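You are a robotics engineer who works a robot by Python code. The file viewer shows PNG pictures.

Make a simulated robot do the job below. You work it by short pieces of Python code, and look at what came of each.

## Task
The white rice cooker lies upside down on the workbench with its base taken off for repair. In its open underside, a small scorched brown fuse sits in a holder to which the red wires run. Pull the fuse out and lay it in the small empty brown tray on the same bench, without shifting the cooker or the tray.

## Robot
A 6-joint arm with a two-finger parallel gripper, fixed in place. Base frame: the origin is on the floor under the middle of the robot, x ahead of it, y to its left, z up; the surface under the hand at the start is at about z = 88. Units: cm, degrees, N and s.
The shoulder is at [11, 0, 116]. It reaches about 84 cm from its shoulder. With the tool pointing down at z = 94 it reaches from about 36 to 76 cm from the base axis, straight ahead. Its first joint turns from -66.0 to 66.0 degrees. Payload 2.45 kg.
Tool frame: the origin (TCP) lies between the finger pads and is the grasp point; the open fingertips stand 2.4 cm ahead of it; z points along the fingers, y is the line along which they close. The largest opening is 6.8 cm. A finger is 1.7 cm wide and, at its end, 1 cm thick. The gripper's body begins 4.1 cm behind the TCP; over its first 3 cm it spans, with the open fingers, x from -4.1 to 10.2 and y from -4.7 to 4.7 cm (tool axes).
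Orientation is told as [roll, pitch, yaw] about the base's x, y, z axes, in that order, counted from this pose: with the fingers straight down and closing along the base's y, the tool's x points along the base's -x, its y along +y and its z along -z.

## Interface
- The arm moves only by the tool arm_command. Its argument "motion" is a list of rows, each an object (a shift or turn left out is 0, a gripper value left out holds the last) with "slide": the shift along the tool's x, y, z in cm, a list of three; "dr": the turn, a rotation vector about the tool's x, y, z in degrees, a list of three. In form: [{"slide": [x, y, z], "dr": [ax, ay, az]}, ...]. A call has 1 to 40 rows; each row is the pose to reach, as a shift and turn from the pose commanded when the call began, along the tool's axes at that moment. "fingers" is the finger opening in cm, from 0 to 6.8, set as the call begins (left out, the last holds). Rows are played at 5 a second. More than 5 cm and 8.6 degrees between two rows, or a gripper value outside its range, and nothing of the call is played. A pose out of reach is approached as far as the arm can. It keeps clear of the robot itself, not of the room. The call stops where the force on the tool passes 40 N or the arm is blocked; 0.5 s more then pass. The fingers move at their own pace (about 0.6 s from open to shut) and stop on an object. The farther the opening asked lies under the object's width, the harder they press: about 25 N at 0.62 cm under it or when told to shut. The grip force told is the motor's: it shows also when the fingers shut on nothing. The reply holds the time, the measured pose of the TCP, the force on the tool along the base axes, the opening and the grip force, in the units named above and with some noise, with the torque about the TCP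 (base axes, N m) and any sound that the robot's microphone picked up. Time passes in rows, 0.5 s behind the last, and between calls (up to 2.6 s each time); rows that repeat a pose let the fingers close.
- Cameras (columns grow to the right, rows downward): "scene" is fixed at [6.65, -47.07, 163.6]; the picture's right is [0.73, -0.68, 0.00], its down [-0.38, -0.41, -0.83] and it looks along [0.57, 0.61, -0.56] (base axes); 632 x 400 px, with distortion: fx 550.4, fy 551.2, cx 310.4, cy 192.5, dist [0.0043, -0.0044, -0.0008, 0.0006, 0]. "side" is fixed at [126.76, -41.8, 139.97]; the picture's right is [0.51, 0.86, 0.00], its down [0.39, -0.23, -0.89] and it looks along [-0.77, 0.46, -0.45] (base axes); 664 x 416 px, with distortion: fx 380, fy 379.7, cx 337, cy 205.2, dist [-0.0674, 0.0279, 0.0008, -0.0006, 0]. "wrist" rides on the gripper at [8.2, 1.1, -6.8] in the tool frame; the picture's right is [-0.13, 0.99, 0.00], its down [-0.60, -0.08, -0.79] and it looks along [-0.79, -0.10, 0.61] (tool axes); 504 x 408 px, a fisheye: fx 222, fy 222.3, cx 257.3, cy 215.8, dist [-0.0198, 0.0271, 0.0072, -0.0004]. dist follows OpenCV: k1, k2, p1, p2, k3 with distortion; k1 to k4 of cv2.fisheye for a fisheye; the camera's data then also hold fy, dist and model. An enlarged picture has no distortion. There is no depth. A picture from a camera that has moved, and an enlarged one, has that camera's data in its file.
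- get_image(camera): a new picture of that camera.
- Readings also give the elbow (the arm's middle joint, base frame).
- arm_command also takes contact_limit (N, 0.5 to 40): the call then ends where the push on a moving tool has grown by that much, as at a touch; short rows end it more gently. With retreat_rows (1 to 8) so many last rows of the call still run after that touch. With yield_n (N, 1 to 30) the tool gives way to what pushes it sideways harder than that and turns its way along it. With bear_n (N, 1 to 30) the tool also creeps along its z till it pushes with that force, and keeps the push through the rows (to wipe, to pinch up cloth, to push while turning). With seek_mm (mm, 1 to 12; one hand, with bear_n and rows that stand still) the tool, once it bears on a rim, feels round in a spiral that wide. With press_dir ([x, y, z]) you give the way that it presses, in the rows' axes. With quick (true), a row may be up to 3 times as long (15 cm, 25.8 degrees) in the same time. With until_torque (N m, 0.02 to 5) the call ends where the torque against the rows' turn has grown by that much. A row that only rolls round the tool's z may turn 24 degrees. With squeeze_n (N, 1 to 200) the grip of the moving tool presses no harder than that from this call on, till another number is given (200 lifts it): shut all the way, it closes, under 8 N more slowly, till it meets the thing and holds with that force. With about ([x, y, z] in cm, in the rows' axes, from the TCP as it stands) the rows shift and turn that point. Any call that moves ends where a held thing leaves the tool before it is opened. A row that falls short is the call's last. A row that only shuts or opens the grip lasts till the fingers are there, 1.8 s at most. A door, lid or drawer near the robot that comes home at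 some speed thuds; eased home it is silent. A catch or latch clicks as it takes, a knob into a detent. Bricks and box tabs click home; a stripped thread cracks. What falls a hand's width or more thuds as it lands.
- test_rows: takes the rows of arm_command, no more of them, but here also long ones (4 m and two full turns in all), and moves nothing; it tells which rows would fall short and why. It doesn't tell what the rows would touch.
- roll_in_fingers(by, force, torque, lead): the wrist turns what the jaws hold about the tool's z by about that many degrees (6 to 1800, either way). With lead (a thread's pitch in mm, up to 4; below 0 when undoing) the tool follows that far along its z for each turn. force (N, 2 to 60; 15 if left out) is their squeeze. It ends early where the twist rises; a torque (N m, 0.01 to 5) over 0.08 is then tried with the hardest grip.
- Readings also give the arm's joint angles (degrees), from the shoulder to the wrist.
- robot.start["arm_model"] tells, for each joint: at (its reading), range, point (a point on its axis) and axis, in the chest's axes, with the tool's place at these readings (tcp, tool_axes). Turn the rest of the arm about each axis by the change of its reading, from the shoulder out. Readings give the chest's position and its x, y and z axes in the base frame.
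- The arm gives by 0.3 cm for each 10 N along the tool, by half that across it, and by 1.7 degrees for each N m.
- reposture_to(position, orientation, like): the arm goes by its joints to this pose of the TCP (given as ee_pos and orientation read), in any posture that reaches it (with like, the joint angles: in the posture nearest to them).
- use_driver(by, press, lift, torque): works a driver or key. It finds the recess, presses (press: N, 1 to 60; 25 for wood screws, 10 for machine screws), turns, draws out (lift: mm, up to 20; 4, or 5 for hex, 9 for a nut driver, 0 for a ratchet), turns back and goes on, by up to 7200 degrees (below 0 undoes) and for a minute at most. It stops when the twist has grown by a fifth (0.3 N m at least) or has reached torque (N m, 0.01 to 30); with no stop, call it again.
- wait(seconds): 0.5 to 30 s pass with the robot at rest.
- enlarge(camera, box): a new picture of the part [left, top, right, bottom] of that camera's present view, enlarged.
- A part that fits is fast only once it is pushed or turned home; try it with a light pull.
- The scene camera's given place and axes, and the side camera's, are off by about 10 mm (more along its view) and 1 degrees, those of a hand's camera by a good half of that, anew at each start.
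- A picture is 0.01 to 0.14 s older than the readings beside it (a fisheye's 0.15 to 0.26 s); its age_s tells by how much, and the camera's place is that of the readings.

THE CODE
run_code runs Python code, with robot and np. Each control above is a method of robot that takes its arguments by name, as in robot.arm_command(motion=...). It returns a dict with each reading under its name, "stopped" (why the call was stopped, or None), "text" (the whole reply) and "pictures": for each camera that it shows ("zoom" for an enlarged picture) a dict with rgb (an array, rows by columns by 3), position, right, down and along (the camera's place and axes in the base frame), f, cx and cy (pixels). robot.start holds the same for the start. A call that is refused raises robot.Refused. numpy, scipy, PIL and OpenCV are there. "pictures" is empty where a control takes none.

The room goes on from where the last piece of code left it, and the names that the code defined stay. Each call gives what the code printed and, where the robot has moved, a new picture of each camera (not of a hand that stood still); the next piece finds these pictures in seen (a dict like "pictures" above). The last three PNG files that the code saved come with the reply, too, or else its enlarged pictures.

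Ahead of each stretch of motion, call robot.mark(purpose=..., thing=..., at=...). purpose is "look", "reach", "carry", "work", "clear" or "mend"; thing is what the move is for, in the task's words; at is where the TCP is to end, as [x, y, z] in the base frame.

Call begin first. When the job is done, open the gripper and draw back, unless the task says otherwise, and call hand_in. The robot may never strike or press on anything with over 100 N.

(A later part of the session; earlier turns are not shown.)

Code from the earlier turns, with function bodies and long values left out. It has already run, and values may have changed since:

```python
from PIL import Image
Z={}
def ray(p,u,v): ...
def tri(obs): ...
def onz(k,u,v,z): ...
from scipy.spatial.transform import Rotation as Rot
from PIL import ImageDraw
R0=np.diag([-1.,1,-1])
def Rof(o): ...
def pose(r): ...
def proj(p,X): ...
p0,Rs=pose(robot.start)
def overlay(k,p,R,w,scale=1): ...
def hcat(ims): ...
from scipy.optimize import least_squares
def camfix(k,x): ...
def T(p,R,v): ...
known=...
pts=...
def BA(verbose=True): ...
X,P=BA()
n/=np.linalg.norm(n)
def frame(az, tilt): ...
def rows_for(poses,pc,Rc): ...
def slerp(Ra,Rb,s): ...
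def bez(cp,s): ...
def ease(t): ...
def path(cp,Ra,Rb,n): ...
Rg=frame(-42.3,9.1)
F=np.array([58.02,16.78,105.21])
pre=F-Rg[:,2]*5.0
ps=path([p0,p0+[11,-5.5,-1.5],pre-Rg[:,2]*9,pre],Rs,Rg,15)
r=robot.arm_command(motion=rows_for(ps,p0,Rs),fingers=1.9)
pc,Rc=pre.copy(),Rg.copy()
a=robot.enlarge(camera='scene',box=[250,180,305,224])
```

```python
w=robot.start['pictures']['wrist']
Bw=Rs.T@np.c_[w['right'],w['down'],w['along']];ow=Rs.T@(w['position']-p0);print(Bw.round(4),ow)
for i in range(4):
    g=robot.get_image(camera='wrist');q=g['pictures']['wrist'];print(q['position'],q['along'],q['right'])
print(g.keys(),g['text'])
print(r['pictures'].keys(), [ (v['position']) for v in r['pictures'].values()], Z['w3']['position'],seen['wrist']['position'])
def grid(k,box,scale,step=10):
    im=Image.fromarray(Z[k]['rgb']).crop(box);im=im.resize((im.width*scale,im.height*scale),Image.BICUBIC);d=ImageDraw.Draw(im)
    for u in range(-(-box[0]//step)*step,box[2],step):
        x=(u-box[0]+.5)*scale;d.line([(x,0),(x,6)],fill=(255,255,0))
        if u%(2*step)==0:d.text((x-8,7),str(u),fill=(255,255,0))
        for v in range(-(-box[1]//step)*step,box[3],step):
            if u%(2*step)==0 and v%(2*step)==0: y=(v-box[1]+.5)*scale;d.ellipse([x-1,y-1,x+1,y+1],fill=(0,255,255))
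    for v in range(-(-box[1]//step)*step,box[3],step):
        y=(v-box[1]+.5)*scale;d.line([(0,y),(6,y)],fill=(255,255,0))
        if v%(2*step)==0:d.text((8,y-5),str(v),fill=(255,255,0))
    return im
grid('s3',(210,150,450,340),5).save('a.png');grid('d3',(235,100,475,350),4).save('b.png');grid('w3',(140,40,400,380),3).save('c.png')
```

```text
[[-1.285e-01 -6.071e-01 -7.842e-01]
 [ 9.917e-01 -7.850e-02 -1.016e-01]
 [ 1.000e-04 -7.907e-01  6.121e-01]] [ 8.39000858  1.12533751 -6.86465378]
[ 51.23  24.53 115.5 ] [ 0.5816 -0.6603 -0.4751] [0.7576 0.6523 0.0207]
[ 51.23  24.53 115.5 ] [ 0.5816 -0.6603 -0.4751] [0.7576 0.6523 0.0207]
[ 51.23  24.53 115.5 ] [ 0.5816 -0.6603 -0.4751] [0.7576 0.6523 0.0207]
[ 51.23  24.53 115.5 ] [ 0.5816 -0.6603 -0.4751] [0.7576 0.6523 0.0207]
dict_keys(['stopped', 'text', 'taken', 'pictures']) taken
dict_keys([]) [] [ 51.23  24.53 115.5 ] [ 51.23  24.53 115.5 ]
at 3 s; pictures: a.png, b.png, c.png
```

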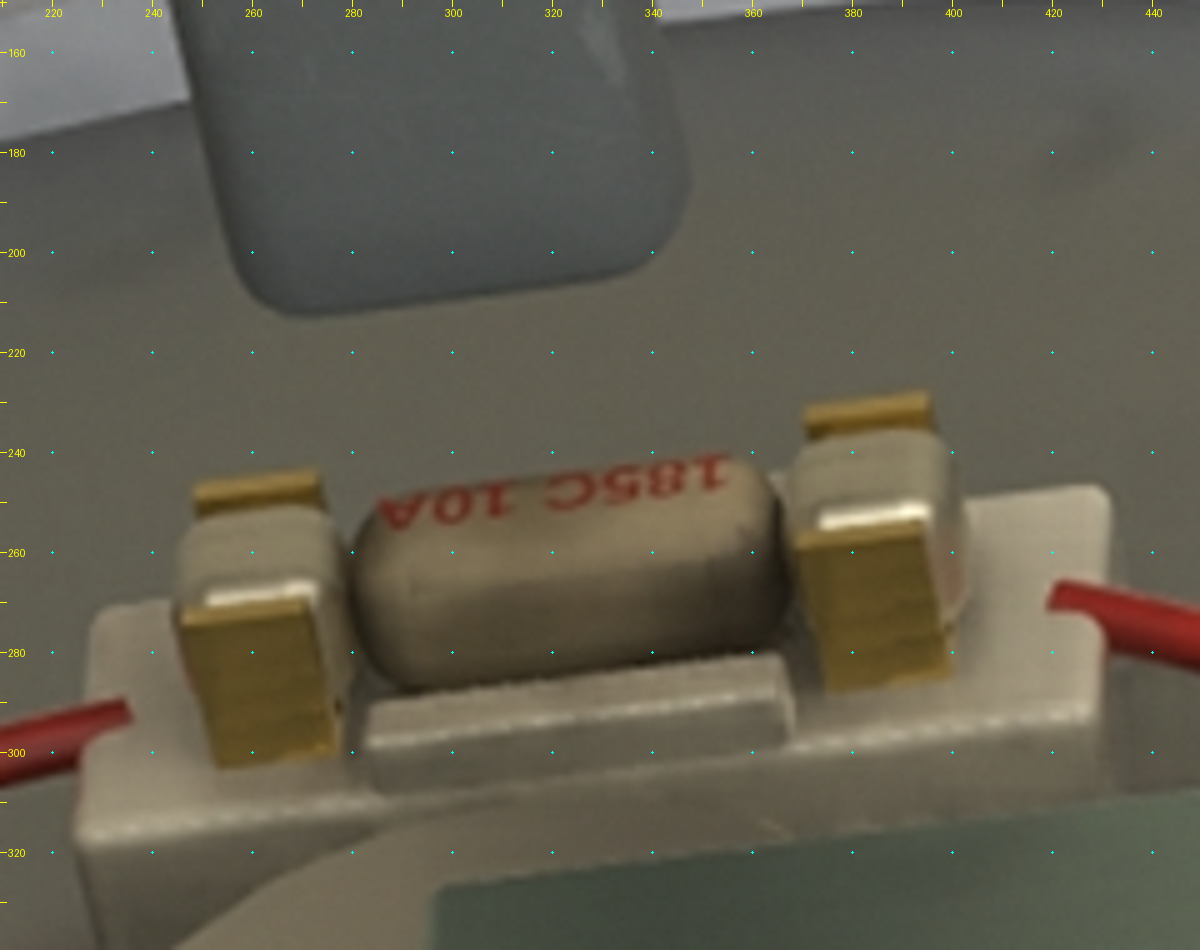

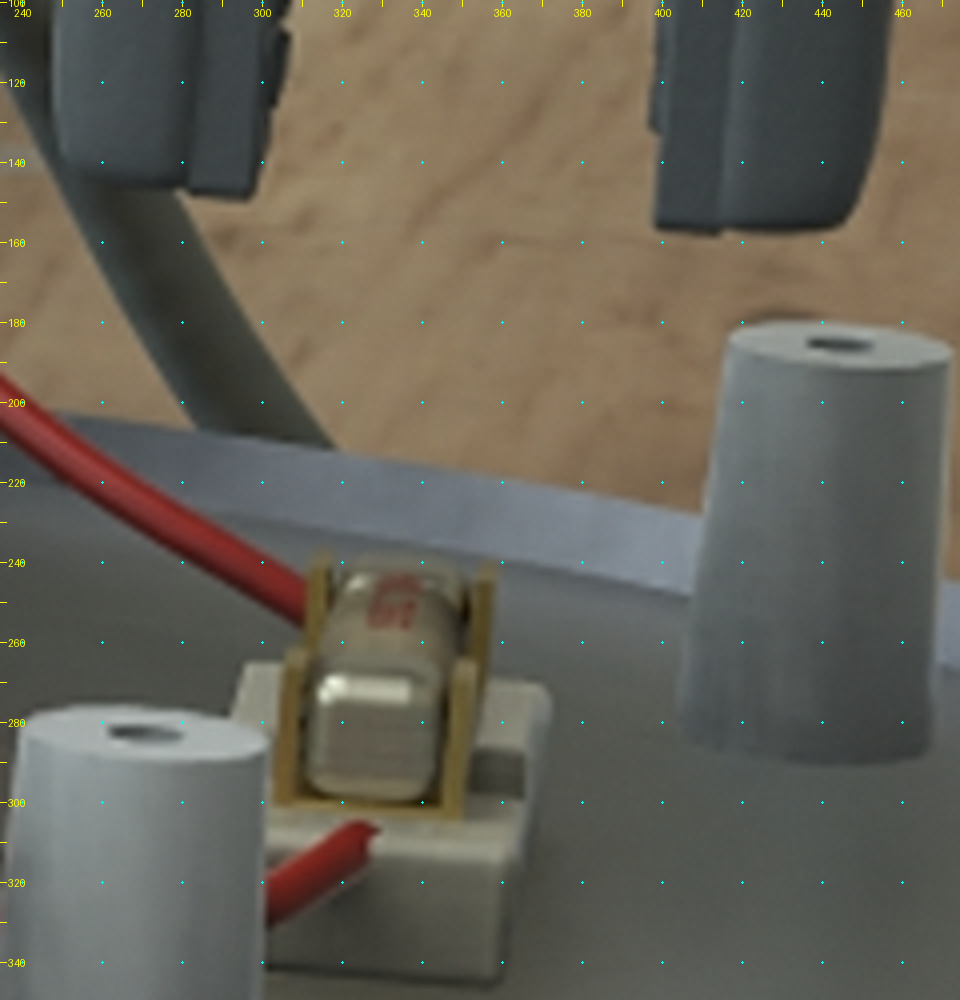

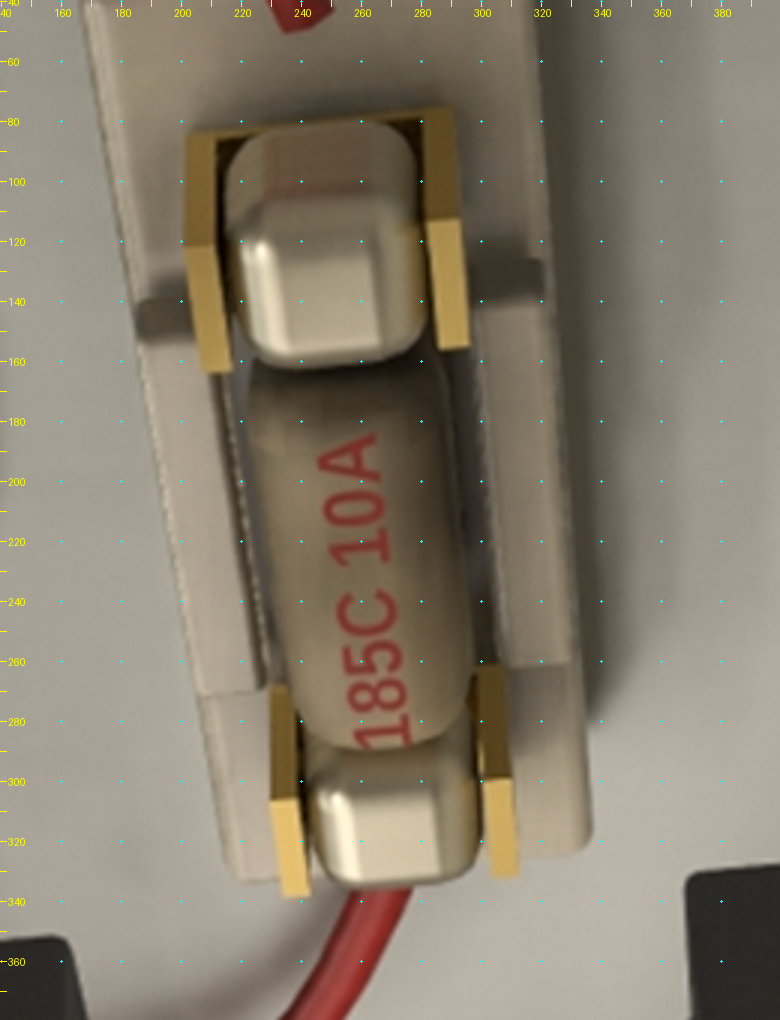

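```python
p1,R1=pose(r)
q=Z['w3'];B1=np.c_[q['right'],q['down'],q['along']]
print('cam in tool',R1.T@(q['position']-p1),(R1.T@B1).round(4))
cl=[('w3','-h','-lo',0,201,122),('w3','-h','-li',0,210.5,121),('w3','-g','-lo',0,207,164),('w3','-g','-li',0,216.5,163),
('w3','-h','li',0,282,113),('w3','-h','lo',0,292,112),('w3','-g','li',0,286,156),('w3','-g','lo',0,296,155),
('w3','g','-lo',0,229.5,306),('w3','g','-li',0,238,305.5),('w3','h','-lo',0,234,338.5),('w3','h','-li',0,242.5,338),
('w3','g','li',0,301,299.5),('w3','g','lo',0,309.5,298.5),('w3','h','li',0,304,332),('w3','h','lo',0,312.5,331),
('w3','-h','-lo','-H',202,83.5),('w3','-h','lo','-H',290.5,75),
('s3','-h','-lo',0,245.5,274),('s3','-g','-lo',0,270.5,271.5),('s3','-h','-lo','-H',253,303.5),('s3','-g','-lo','-H',277.5,301),
('s3','g','-lo',0,368.5,258.5),('s3','h','-lo',0,393.5,255.5),('s3','g','-lo','-H',375,288),('s3','h','-lo','-H',400,285),
('s3','-h','lo',0,248,246),('s3','-g','lo',0,273,243.5),('s3','g','lo',0,370,231),('s3','h','lo',0,395,228),
('d3','h','-lo',0,305.5,266),('d3','h','lo',0,353,269.5),('d3','h','-lo','-H',302.5,301),('d3','h','lo','-H',350,304.5),('d3','-h','-lo',0,312,237),('d3','-h','lo',0,358.5,240.5),
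('s3','-rl','-rw','-rd',282.5,298),('s3','rl','-rw','-rd',367,287.5),('d3','rl','rw','-rd',367,288),('w3','rl','-rw','-rd',204,272),('w3','rl','rw','-rd',331,260),('w3','-rl','-rw','-rd',184,154),('w3','-rl','rw','-rd',323,139)]
wd=1.87/2
known2=known+[('w3',T(p1,R1,[.83,-wd-.04,2.38]),163,351,4),('w3',T(p1,R1,[.83,wd+.04,2.38]),367.5,331,4),
('d3',T(p1,R1,[-.85,-wd-.04,2.4]),297.5,149.5,1.5),('d3',T(p1,R1,[-.85,wd+.04,2.4]),398,157,1.5),
('s3',T(p1,R1,[0,-wd-.9,2.35]),301,209,2)]
pts['wireA']=[('s1',172,250),('w1',300,192),('s3',235,292),('w3',241,45)]
def BA2():
    names=[n for n in pts if n not in('fuse','capA','capB')]
    x0=np.r_[X[:18],F+[0,0,.3],np.zeros(3),[1,1.5,.35,.45,.7,.85,.7,.5],np.concatenate([P[n] for n in names])]
    sig=np.r_[[.6,.6,1,.6,.6,.6]*2,[.35,.35,.5,.35,.35,.35]]
    def res(x):
        r=list(x[:18]/sig);cache={}
        def cf(k):
            if k not in cache: cache[k]=camfix(k,x)
            return cache[k]
        for k,Xp,u,v,s in known2: r+=list((proj(cf(k),Xp)[0]-[u,v])/s)
        Rf=Rg@Rot.from_rotvec(np.radians(x[21:24])).as_matrix();env=dict(zip('g h li lo H rl rw rd'.split(),x[24:32]))
        ev=lambda s:0 if s==0 else (-env[s[1:]] if s[0]=='-' else env[s])
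        for k,a,b,c,u,v in cl: r+=list((proj(cf(k),x[18:21]+Rf@[-ev(a),ev(b),-ev(c)])[0]-[u,v])/1.2)
        for j,n in enumerate(names):
            for k,u,v in pts[n]: r+=list((proj(cf(k),x[32+3*j:35+3*j])[0]-[u,v])/(5 if n in('t0','t1','t2','t3') else 2))
        return np.array(r)
    s=least_squares(res,x0);return s,{n:s.x[32+3*j:35+3*j] for j,n in enumerate(names)}
s,P2=BA2();X2=s.x
print('cost',s.cost,len(s.fun));print(X2[:18].reshape(3,6).round(2));print('clip top centre',X2[18:21].round(3),'rot',X2[21:24].round(2),dict(zip('g h li lo H rl rw rd'.split(),X2[24:32].round(3))))
print('known res',s.fun[18:18+2*len(known2)].reshape(-1,2).round(1).tolist())
Rf=Rg@Rot.from_rotvec(np.radians(X2[21:24])).as_matrix();Cc=X2[18:21]
print('in tool (measured)',R1.T@(Cc-p1),np.degrees(Rot.from_matrix(R1.T@Rf).as_rotvec()))
print('measured - commanded in tool',Rg.T@(p1-pc))
for n in P2: print(n,P2[n].round(2),(Rf.T@(P2[n]-Cc)).round(2))
def ov2(k,p,R,w,box,scale,x):
    im=grid(k,box,scale);d=ImageDraw.Draw(im);c=camfix(k,x)
    for s_ in(-1,1):
        cs=[[.85,s_*w/2],[.85,s_*(w/2+1)],[-.85,s_*(w/2+1)],[-.85,s_*w/2]]
        L=[[a+[2.4] for a in cs+cs[:1]]]+[[a+[2.4],a+[.5]] for a in cs]
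        for l in L:
            q=(proj(c,p+np.array(l)@R.T)-box[:2]+.5)*scale;d.line([tuple(a) for a in q],fill=(255,0,0) if s_<0 else (0,255,0))
    return im
hcat([ov2('s3',p1,R1,1.87,(190,40,450,340),3,X2),ov2('d3',p1,R1,1.87,(235,50,475,350),3,X2)]).save('a.png')
```

```text
cam in tool [ 8.28437484  0.97247227 -6.86111006] [[-0.1282 -0.6038 -0.7868]
 [ 0.9917 -0.0769 -0.1026]
 [ 0.0015 -0.7935  0.6086]]
cost 44.082899225967054 198
[[-0.22 -0.13  1.45 -0.13 -0.06 -0.39]
 [-0.01  0.34  0.08 -0.04 -0.04 -0.85]
 [-0.45 -0.32 -0.82  0.71  0.45  0.16]]
clip top centre [ 57.824  17.145 105.376] rot [-0.57  0.22  0.01] {'g': np.float64(0.985), 'h': np.float64(1.491), 'li': np.float64(0.372), 'lo': np.float64(0.475), 'H': np.float64(0.717), 'rl': np.float64(0.829), 'rw': np.float64(0.763), 'rd': np.float64(0.475)}
known res [[-0.6, 1.1], [-0.8, 0.7], [-2.3, 1.2], [-2.1, 0.9], [0.1, -0.1], [-0.3, 0.0], [0.1, 0.2], [0.2, 0.2], [-0.9, -0.9], [-0.8, 0.0], [2.1, -2.7], [1.1, -2.7], [0.9, -0.2], [-1.7, -0.2], [1.5, -2.4]]
in tool (measured) [ 0.18790804 -0.12306545  4.70462631] [-0.42611103  0.31397698  0.31145214]
measured - commanded in tool [0.18045854 0.25046705 0.06940156]
post1 [ 56.02  21.64 105.49] [ 4.29  2.11 -0.76]
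post2 [ 62.11  12.01 107.18] [-6.83 -0.91 -0.77]
post3 [ 47.98  11.91 105.49] [  3.69 -10.49  -0.8 ]
term1 [ 51.29   9.88 105.37] [-0.06 -9.77 -0.09]
term2 [ 52.89  11.67 105.37] [-0.04 -7.37 -0.06]
wireA [ 56.53  18.32 104.38] [ 1.88 -0.    0.72]
wireB [ 59.33  15.83 104.93] [-1.91  0.03  0.75]
t0 [ 75.82 -15.13  90.55] [-32.32 -11.95  19.94]
t1 [81.71 -8.98 90.62] [-32.54  -3.44  19.99]
t2 [ 90.43 -17.2   90.59] [-44.39  -3.67  21.87]
t3 [ 84.67 -23.37  90.56] [-44.27 -12.11  21.8 ]
at 3 s; pictures: a.png
```

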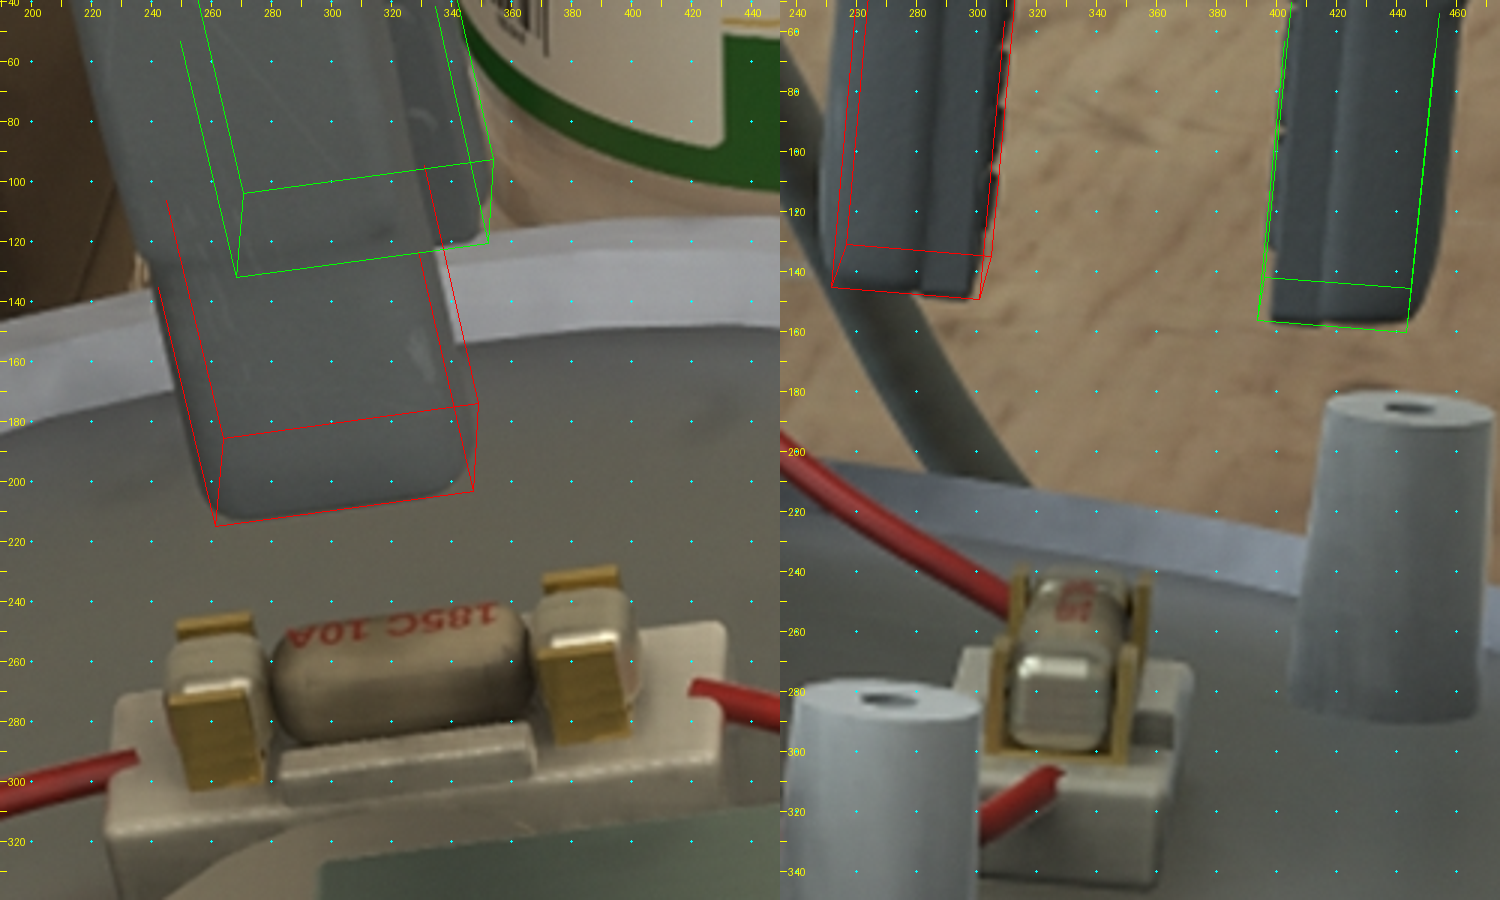

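```python
owm=(ow+R1.T@(Z['w3']['position']-p1))/2
Bwm=Rot.from_matrix(np.array([Bw,R1.T@B1])).mean().as_matrix()
def toolfromcam(q):
    R=Rot.from_matrix(np.c_[q['right'],q['down'],q['along']]@Bwm.T).as_matrix();return q['position']-R@owm,R
pa,Ra=toolfromcam(Z['w0']);pb,Rb=toolfromcam(Z['w3']);print(pa,pb)
e=.09
known2=[('wfl',T(pa,Ra,[.8,-3.4-e,2.38]),258,128,8),('wfl',T(pa,Ra,[-.8,-3.4-e,2.38]),321,272,8),
('wfr',T(pa,Ra,[.8,3.4+e,2.38]),174,150,8),('wfr',T(pa,Ra,[-.8,3.4+e,2.38]),153,297,8)]+[(k,Xp,u,v,s*2.5) for k,Xp,u,v,s in known[4:]]+[
('w3',T(pb,Rb,[.8,-wd-e,2.38]),163,351,4),('w3',T(pb,Rb,[.8,wd+e,2.38]),367.5,331,4),
('d3',T(pb,Rb,[-.8,-wd-e,2.4]),297.5,149.5,1),('d3',T(pb,Rb,[-.8,wd+e,2.4]),398,157,1),
('s3',T(pb,Rb,[0,-wd-1.0,2.38]),301.5,209,1.5)]
s,P2=BA2();X2=s.x
print('cost',s.cost,len(s.fun));print(X2[:18].reshape(3,6).round(2));print('clip top centre',X2[18:21].round(3),'rot',X2[21:24].round(2),X2[24:32].round(3))
print('known res',s.fun[18:18+2*len(known2)].reshape(-1,2).round(1).tolist())
Rf=Rg@Rot.from_rotvec(np.radians(X2[21:24])).as_matrix();Cc=X2[18:21]
print('in tool',Rb.T@(Cc-pb),np.degrees(Rot.from_matrix(Rb.T@Rf).as_rotvec()))
for n in('t0','t1','t2','t3'):print(P2[n].round(2))
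hcat([ov2('s3',pb,Rb,1.87+2*e,(190,40,450,340),2,X2),ov2('d3',pb,Rb,1.87+2*e,(235,50,475,350),2,X2),ov2('w3',pb,Rb,1.87+2*e,(0,0,504,504),1,X2)]).save('a.png')
am=robot.start['arm_model']
def fk(qj):
    M=np.eye(4)
    for a0,a,pt,ax in zip(am['at'],qj,am['point'],am['axis']):
        Rj=Rot.from_rotvec(np.radians(a-a0)*np.array(ax)).as_matrix();J=np.eye(4);J[:3,:3]=Rj;J[:3,3]=np.array(pt)-Rj@pt;M=M@J
    return M[:3,:3]@am['tcp']+M[:3,3]+[11,-.02,115.96],M[:3,:3]@np.array(am['tool_axes']).T
print(fk(r['joint angles'])[0],p1,pc)
```

```text
[ 31.9226265   29.68214926 126.36294803] [ 57.47262687  17.50624169 110.0774043 ]
cost 31.01008128469131 198
[[ 0.17 -0.01  1.13 -0.08 -0.25 -0.33]
 [-0.48  0.02 -0.18 -0.26  0.19 -0.91]
 [-0.49 -0.24 -0.89  0.83  0.43  0.11]]
clip top centre [ 57.812  17.082 105.378] rot [-0.51  0.11  0.04] [0.99  1.499 0.375 0.478 0.721 0.833 0.768 0.479]
known res [[0.5, -0.8], [0.1, -1.1], [0.8, -0.7], [0.7, -0.9], [0.2, 0.0], [0.0, 0.1], [0.3, 0.2], [0.3, 0.3], [-0.1, -0.5], [-0.2, -0.1], [0.5, -1.3], [1.4, -1.4], [-1.5, -1.3], [-0.8, -0.6], [2.5, -0.7]]
in tool [ 0.2317314  -0.09173349  4.7242613 ] [-0.41912688  0.32660606  0.34035025]
[ 75.78 -15.27  90.53]
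[81.67 -9.1  90.59]
[ 90.38 -17.35  90.56]
[ 84.61 -23.53  90.54]
[ 57.42408304  17.45721855 110.05309133] [ 57.48  17.61 110.05] [ 57.43510688  17.31221179 110.14706903]
at 3 s; pictures: a.png
```

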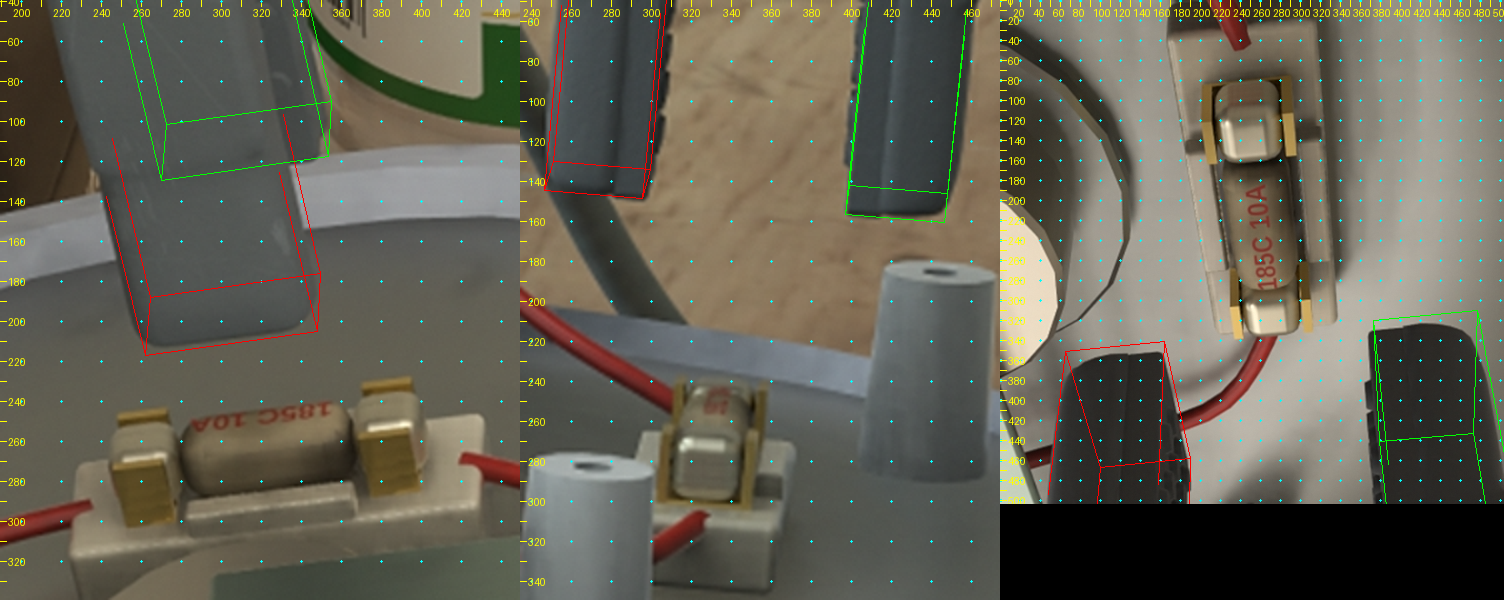

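```python
def move(poses,**kw):
    global pc,Rc
    r=robot.arm_command(motion=rows_for(poses,pc,Rc),**kw)
    if r['stopped'] is None: pc,Rc=poses[-1][0].copy(),poses[-1][1].copy()
    else: pc,Rc=pose(r)
    print(r['text']);return r
tgt=pc+Rc@[.14,-.12,2.55];Rt=Rc@Rot.from_rotvec(np.radians([-.2,.2,.2])).as_matrix()
r=move(path([pc,pc+Rc@[.14,-.12,1.2],tgt],Rc,Rt,7),contact_limit=3)
Z['s4']=robot.enlarge(camera='scene',box=[250,180,305,224])['pictures']['zoom']
Z['d4']=robot.enlarge(camera='side',box=[378,146,418,180])['pictures']['zoom']
Z['w4']=robot.enlarge(camera='wrist',box=[225,140,305,220])['pictures']['zoom']
p4,R4=toolfromcam(Z['w4']);print(p4,R4.T@(Cc-p4),np.degrees(Rot.from_matrix(R4.T@Rf).as_rotvec()))
grid('s4',(210,170,450,360),4).save('a.png');grid('d4',(215,150,475,350),4).save('b.png');grid('w4',(0,0,504,504),2).save('c.png')
```

```text
time_s: 5.1
ee_pos: [57.44, 17.38, 107.68]
orientation: [0.1, -8.7, -42.5]
contact_force: [0.0, -0.1, -0.7]
ft_torque: [-0.07, 0.01, 0.01]
width: 1.87
finger_force: 0.0
joint angles: [-23.3, 30.2, 0.0, 93.9, -10.0, 52.8, 71.6]
elbow: [27.85, 7.45, 141.98]
joints allow a turn about the tool's z of: [100.0, -240.0]
chest position: [11.0, -0.02, 115.96]
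chest axes: [[1.0, 0.0, 0.0], [0.0, 1.0, 0.0], [0.0, 0.0, 1.0]]
[ 57.52662418  17.30422613 107.73741017] [0.00296784 0.02758401 2.38696034] [-0.50751004 -0.2227477  -0.28884951]
at 5 s; pictures: scene, wrist, side, a.png, b.png, c.png
```

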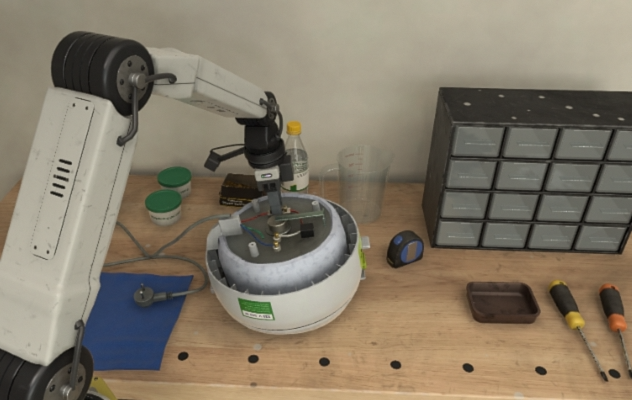

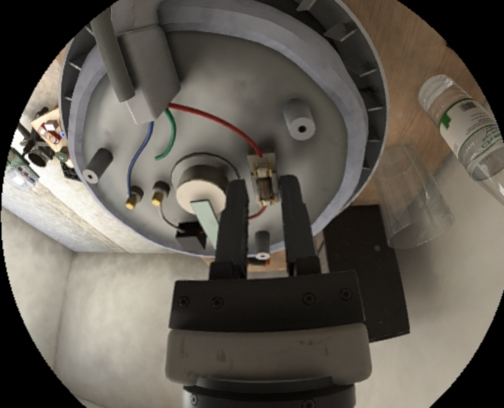

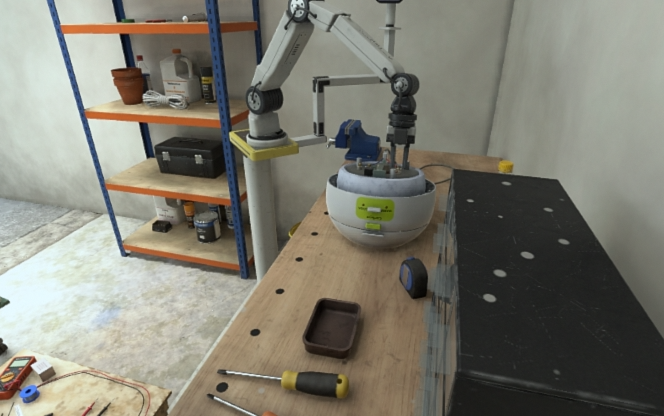

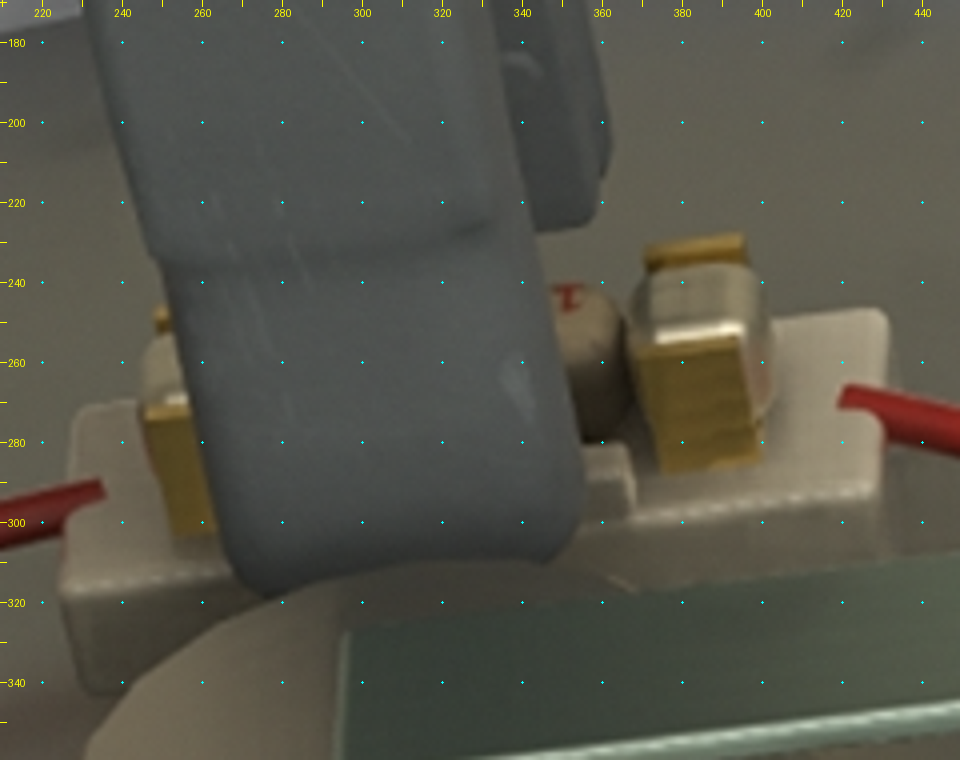

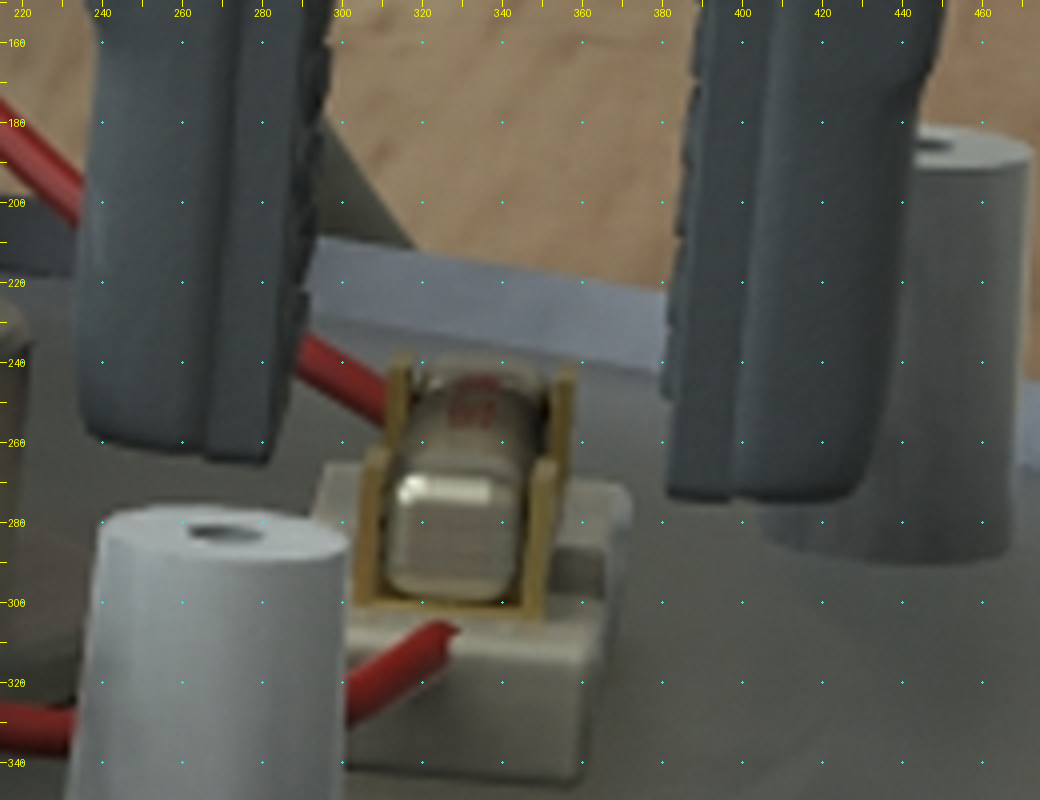

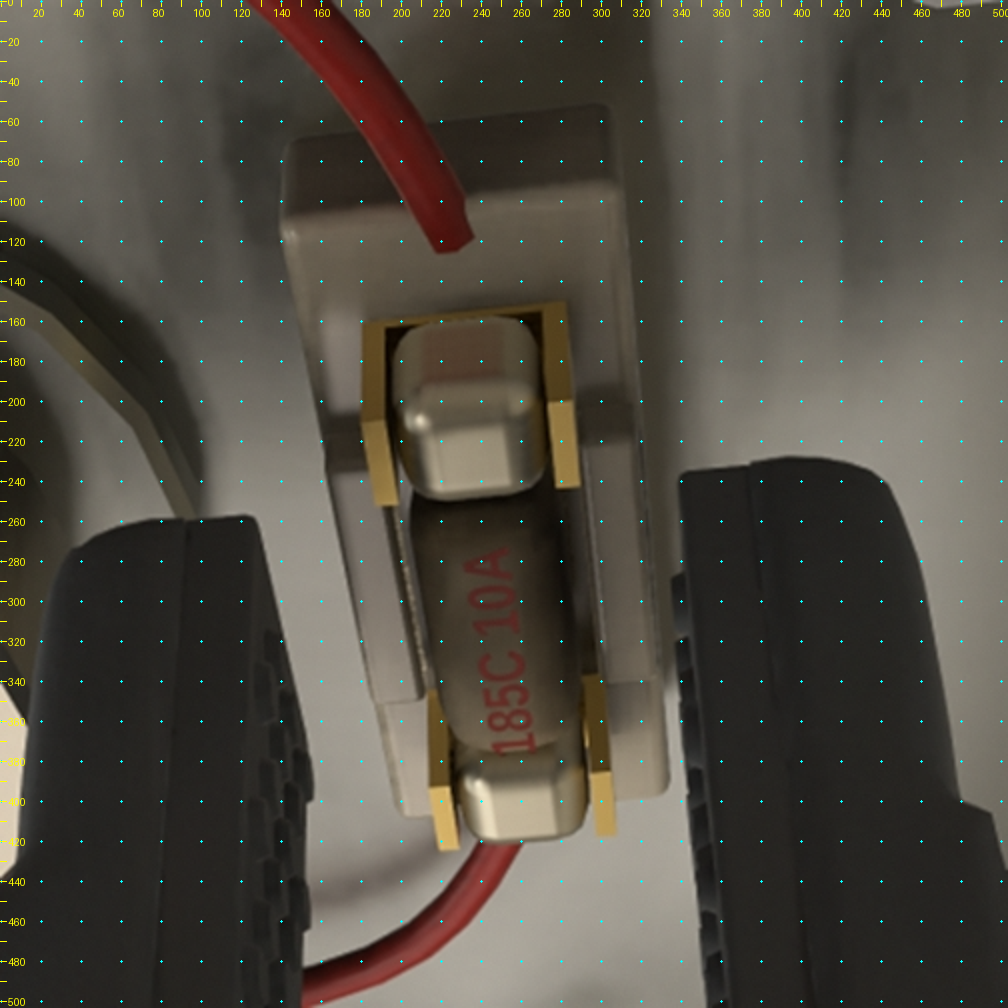

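```python
def fingerfit(ks,kd,sc,dl,dr,w,R):
    # tip centre from scene outline and side corners
    cs,cd=camfix(ks,X2),camfix(kd,X2);h=w/2
    def res(t):
        a=(proj(cs,t+R@[0,-h-.85,-.02])[0]-sc)*[1,.2]
        return np.r_[a,proj(cd,t+R@[-.8,-h-e,0])[0]-dl,proj(cd,t+R@[-.8,h+e,0])[0]-dr]
    s=least_squares(res,Cc);return s.x,s.fun.round(1)
t3,f3=fingerfit('s3','d3',[301.5,209],[297.5,149.5],[398,157],1.87,Rb);print(Rf.T@(Cc-t3),f3)
t4,f4=fingerfit('s4','d4',[310.2,315],[281.5,265.5],[381,273.5],1.87,R4);print(Rf.T@(Cc-t4),f4)
print('moved',Rf.T@(t4-t3),'by camera data',Rf.T@(T(p4,R4,[0,0,2.4])-T(pb,Rb,[0,0,2.4])),'cmd err',Rf.T@(p4-pc))
hcat([ov2('s4',t4-R4[:,2]*2.4,R4,1.87+2*e,(210,170,450,360),3,X2),ov2('d4',t4-R4[:,2]*2.4,R4,1.87+2*e,(215,150,475,350),3,X2)]).save('a.png')
```

```text
[ 0.1284919  -0.13128851  2.28964863] [-0.1 -0.8 -0.4 -0.3  0.3  0.4]
[-0.14801288 -0.01144374 -0.1943316 ] [-0.1 -0.7 -0.3 -0.4  0.2  0.5]
moved [ 0.27650478 -0.11984476  2.48398023] by camera data [ 0.215103   -0.13778633  2.33761058] cmd err [ 0.16936741  0.1769916  -0.15722582]
at 5 s; pictures: a.png
```

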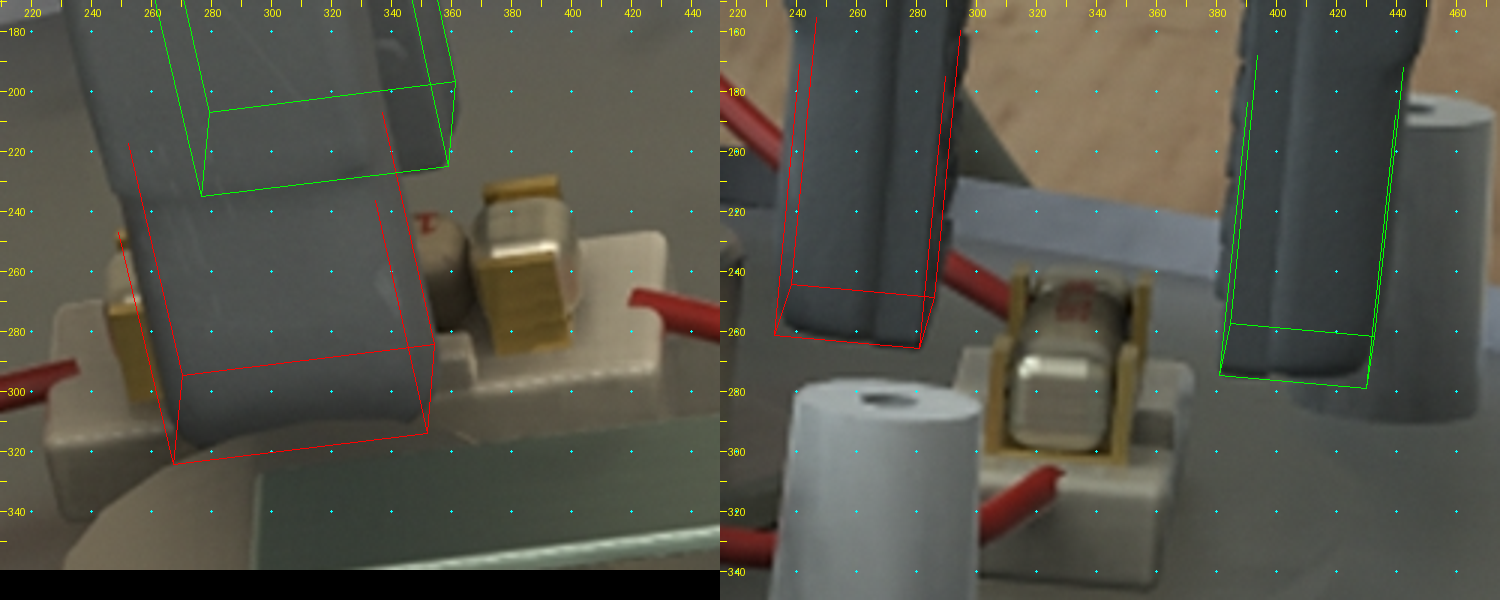

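```python
tgt=pc+Rc@[-.12,-.01,.27]
r=move(path([pc,tgt],Rc,Rc,3),contact_limit=3,fingers=1.25)
Z['s5']=robot.enlarge(camera='scene',box=[250,180,305,224])['pictures']['zoom']
Z['d5']=robot.enlarge(camera='side',box=[378,146,418,180])['pictures']['zoom']
Z['w5']=robot.enlarge(camera='wrist',box=[225,140,305,220])['pictures']['zoom']
p5,R5=toolfromcam(Z['w5']);print(p5,R5.T@(Cc-p5),np.degrees(Rot.from_matrix(R5.T@Rf).as_rotvec()))
grid('s5',(210,170,450,360),4).save('a.png');grid('d5',(215,150,475,350),4).save('b.png');grid('w5',(0,0,504,504),2).save('c.png')
```

```text
time_s: 6.1
ee_pos: [57.49, 17.15, 107.38]
orientation: [0.1, -8.7, -42.5]
contact_force: [-0.3, 0.1, -0.1]
ft_torque: [0.01, -0.04, 0.0]
width: 1.27
finger_force: 0.1
joint angles: [-23.0, 30.3, 0.0, 94.0, -10.0, 52.4, 71.4]
elbow: [27.89, 6.71, 142.16]
joints allow a turn about the tool's z of: [100.0, -240.0]
chest position: [11.0, -0.02, 115.96]
chest axes: [[1.0, 0.0, 0.0], [0.0, 1.0, 0.0], [0.0, 0.0, 1.0]]
[ 57.6449121   17.14184783 107.4468775 ] [0.15274292 0.07001713 2.06978258] [-0.57398396 -0.23652713 -0.15671706]
at 6 s; pictures: scene, wrist, side, a.png, b.png, c.png
```

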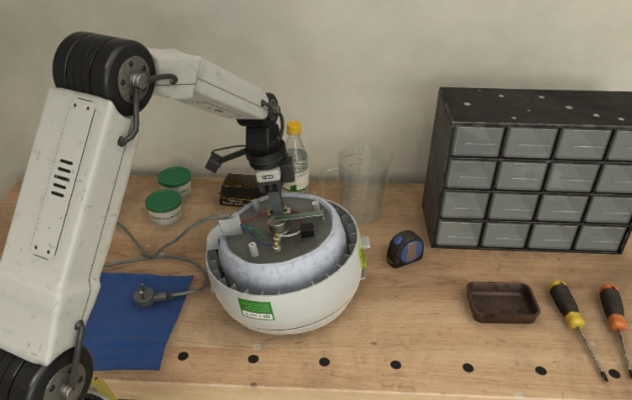

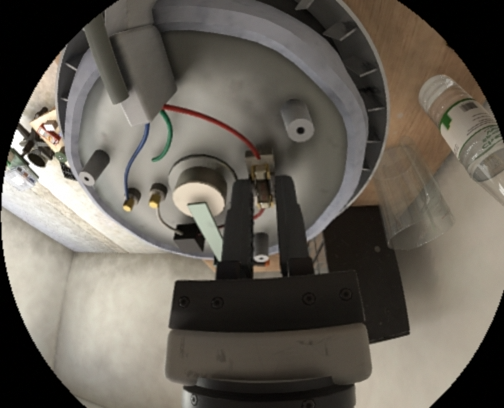

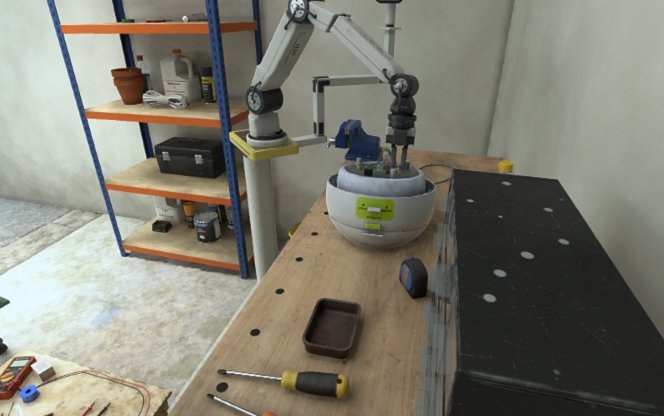

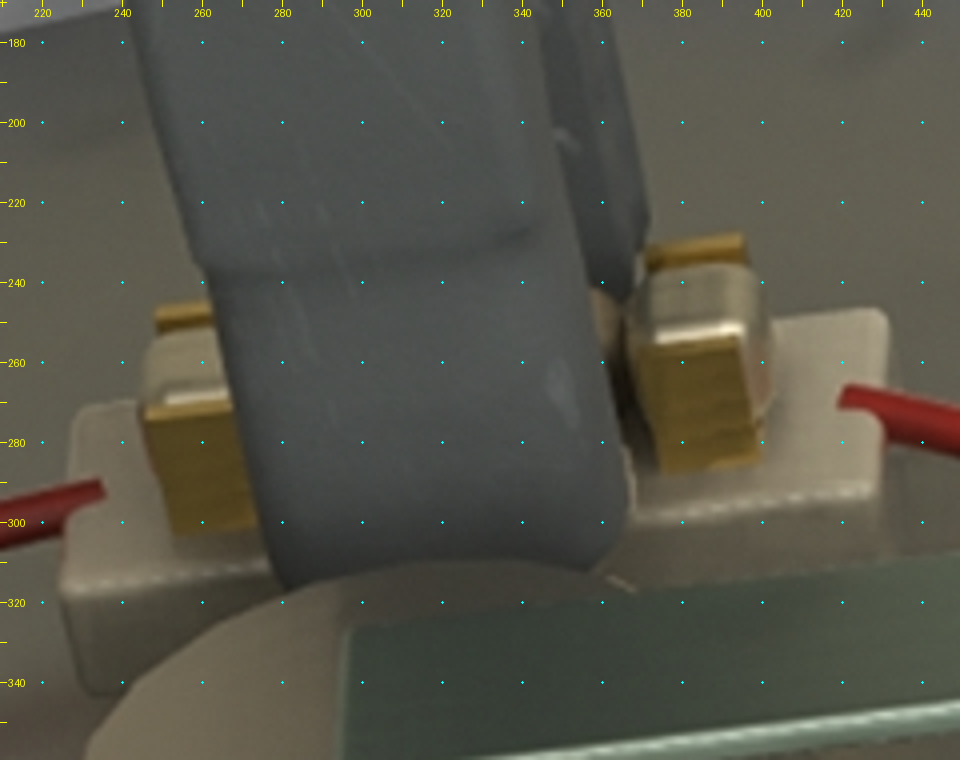

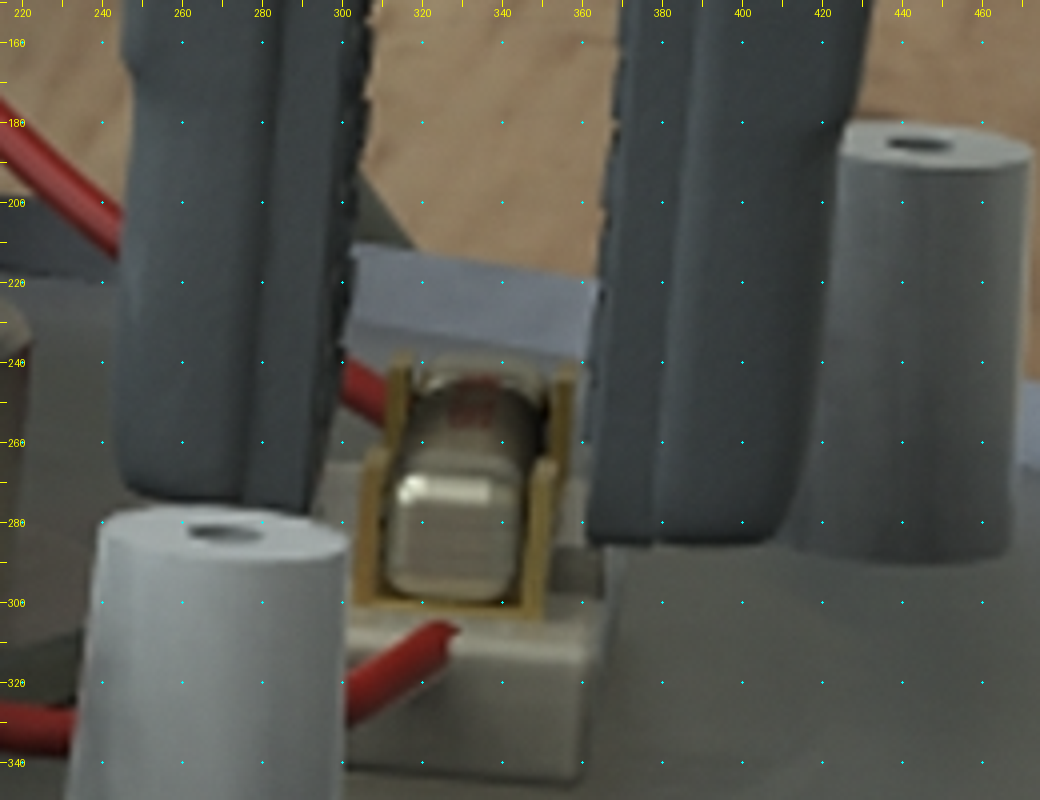

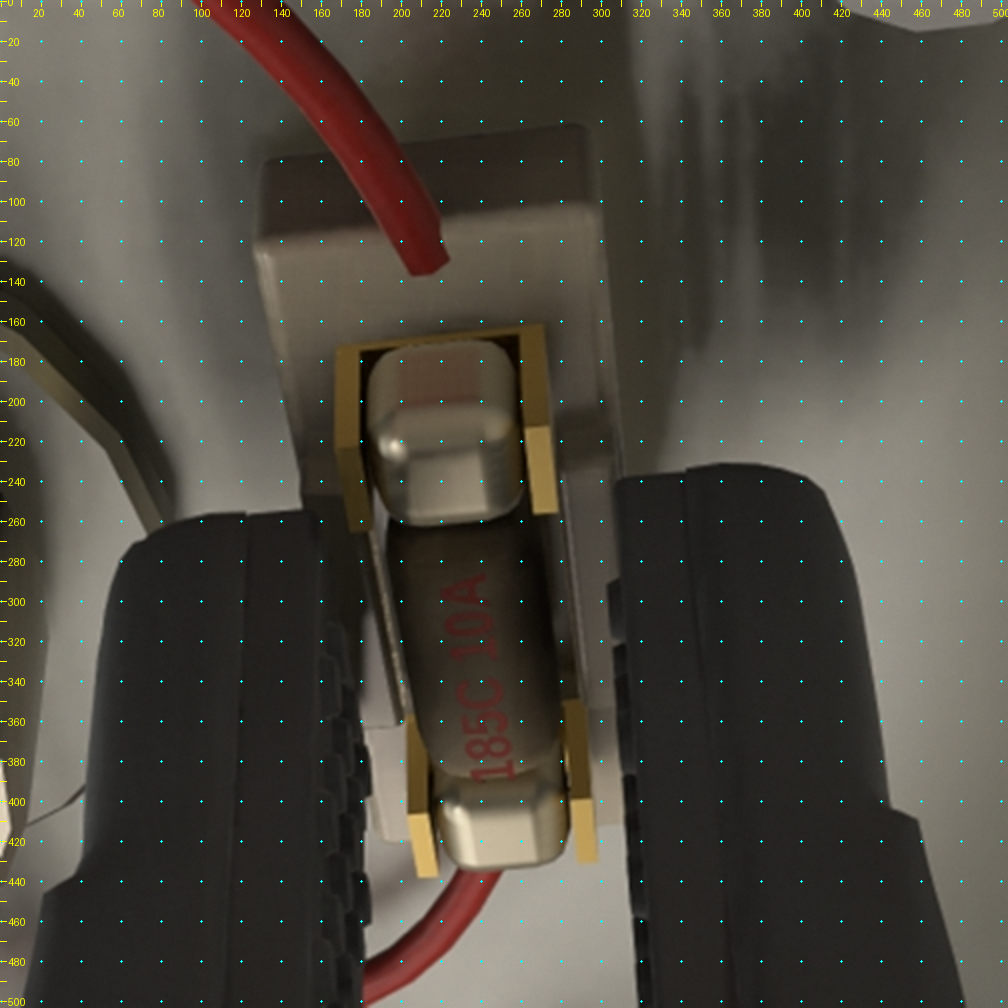

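```python
r=move([(pc,Rc)],fingers=0)
Z['s6']=robot.enlarge(camera='scene',box=[250,180,305,224])['pictures']['zoom']
Z['d6']=robot.enlarge(camera='side',box=[378,146,418,180])['pictures']['zoom']
Z['w6']=robot.enlarge(camera='wrist',box=[225,140,305,220])['pictures']['zoom']
```

```text
time_s: 6.7
ee_pos: [57.52, 17.17, 107.38]
orientation: [0.2, -8.7, -42.5]
contact_force: [0.8, 1.9, -0.2]
mean force: [0.76, 0.88, 0.35]
ft_torque: [0.04, -0.02, 0.03]
width: 0.65
finger_force: 25.3
joint angles: [-23.0, 30.3, 0.0, 94.0, -10.0, 52.4, 71.4]
elbow: [27.89, 6.71, 142.16]
joints allow a turn about the tool's z of: [100.0, -240.0]
chest position: [11.0, -0.02, 115.96]
chest axes: [[1.0, 0.0, 0.0], [0.0, 1.0, 0.0], [0.0, 0.0, 1.0]]
at 7 s; pictures: scene, wrist, side, 047_zoom.png, 048_zoom.png, 049_zoom.png
```

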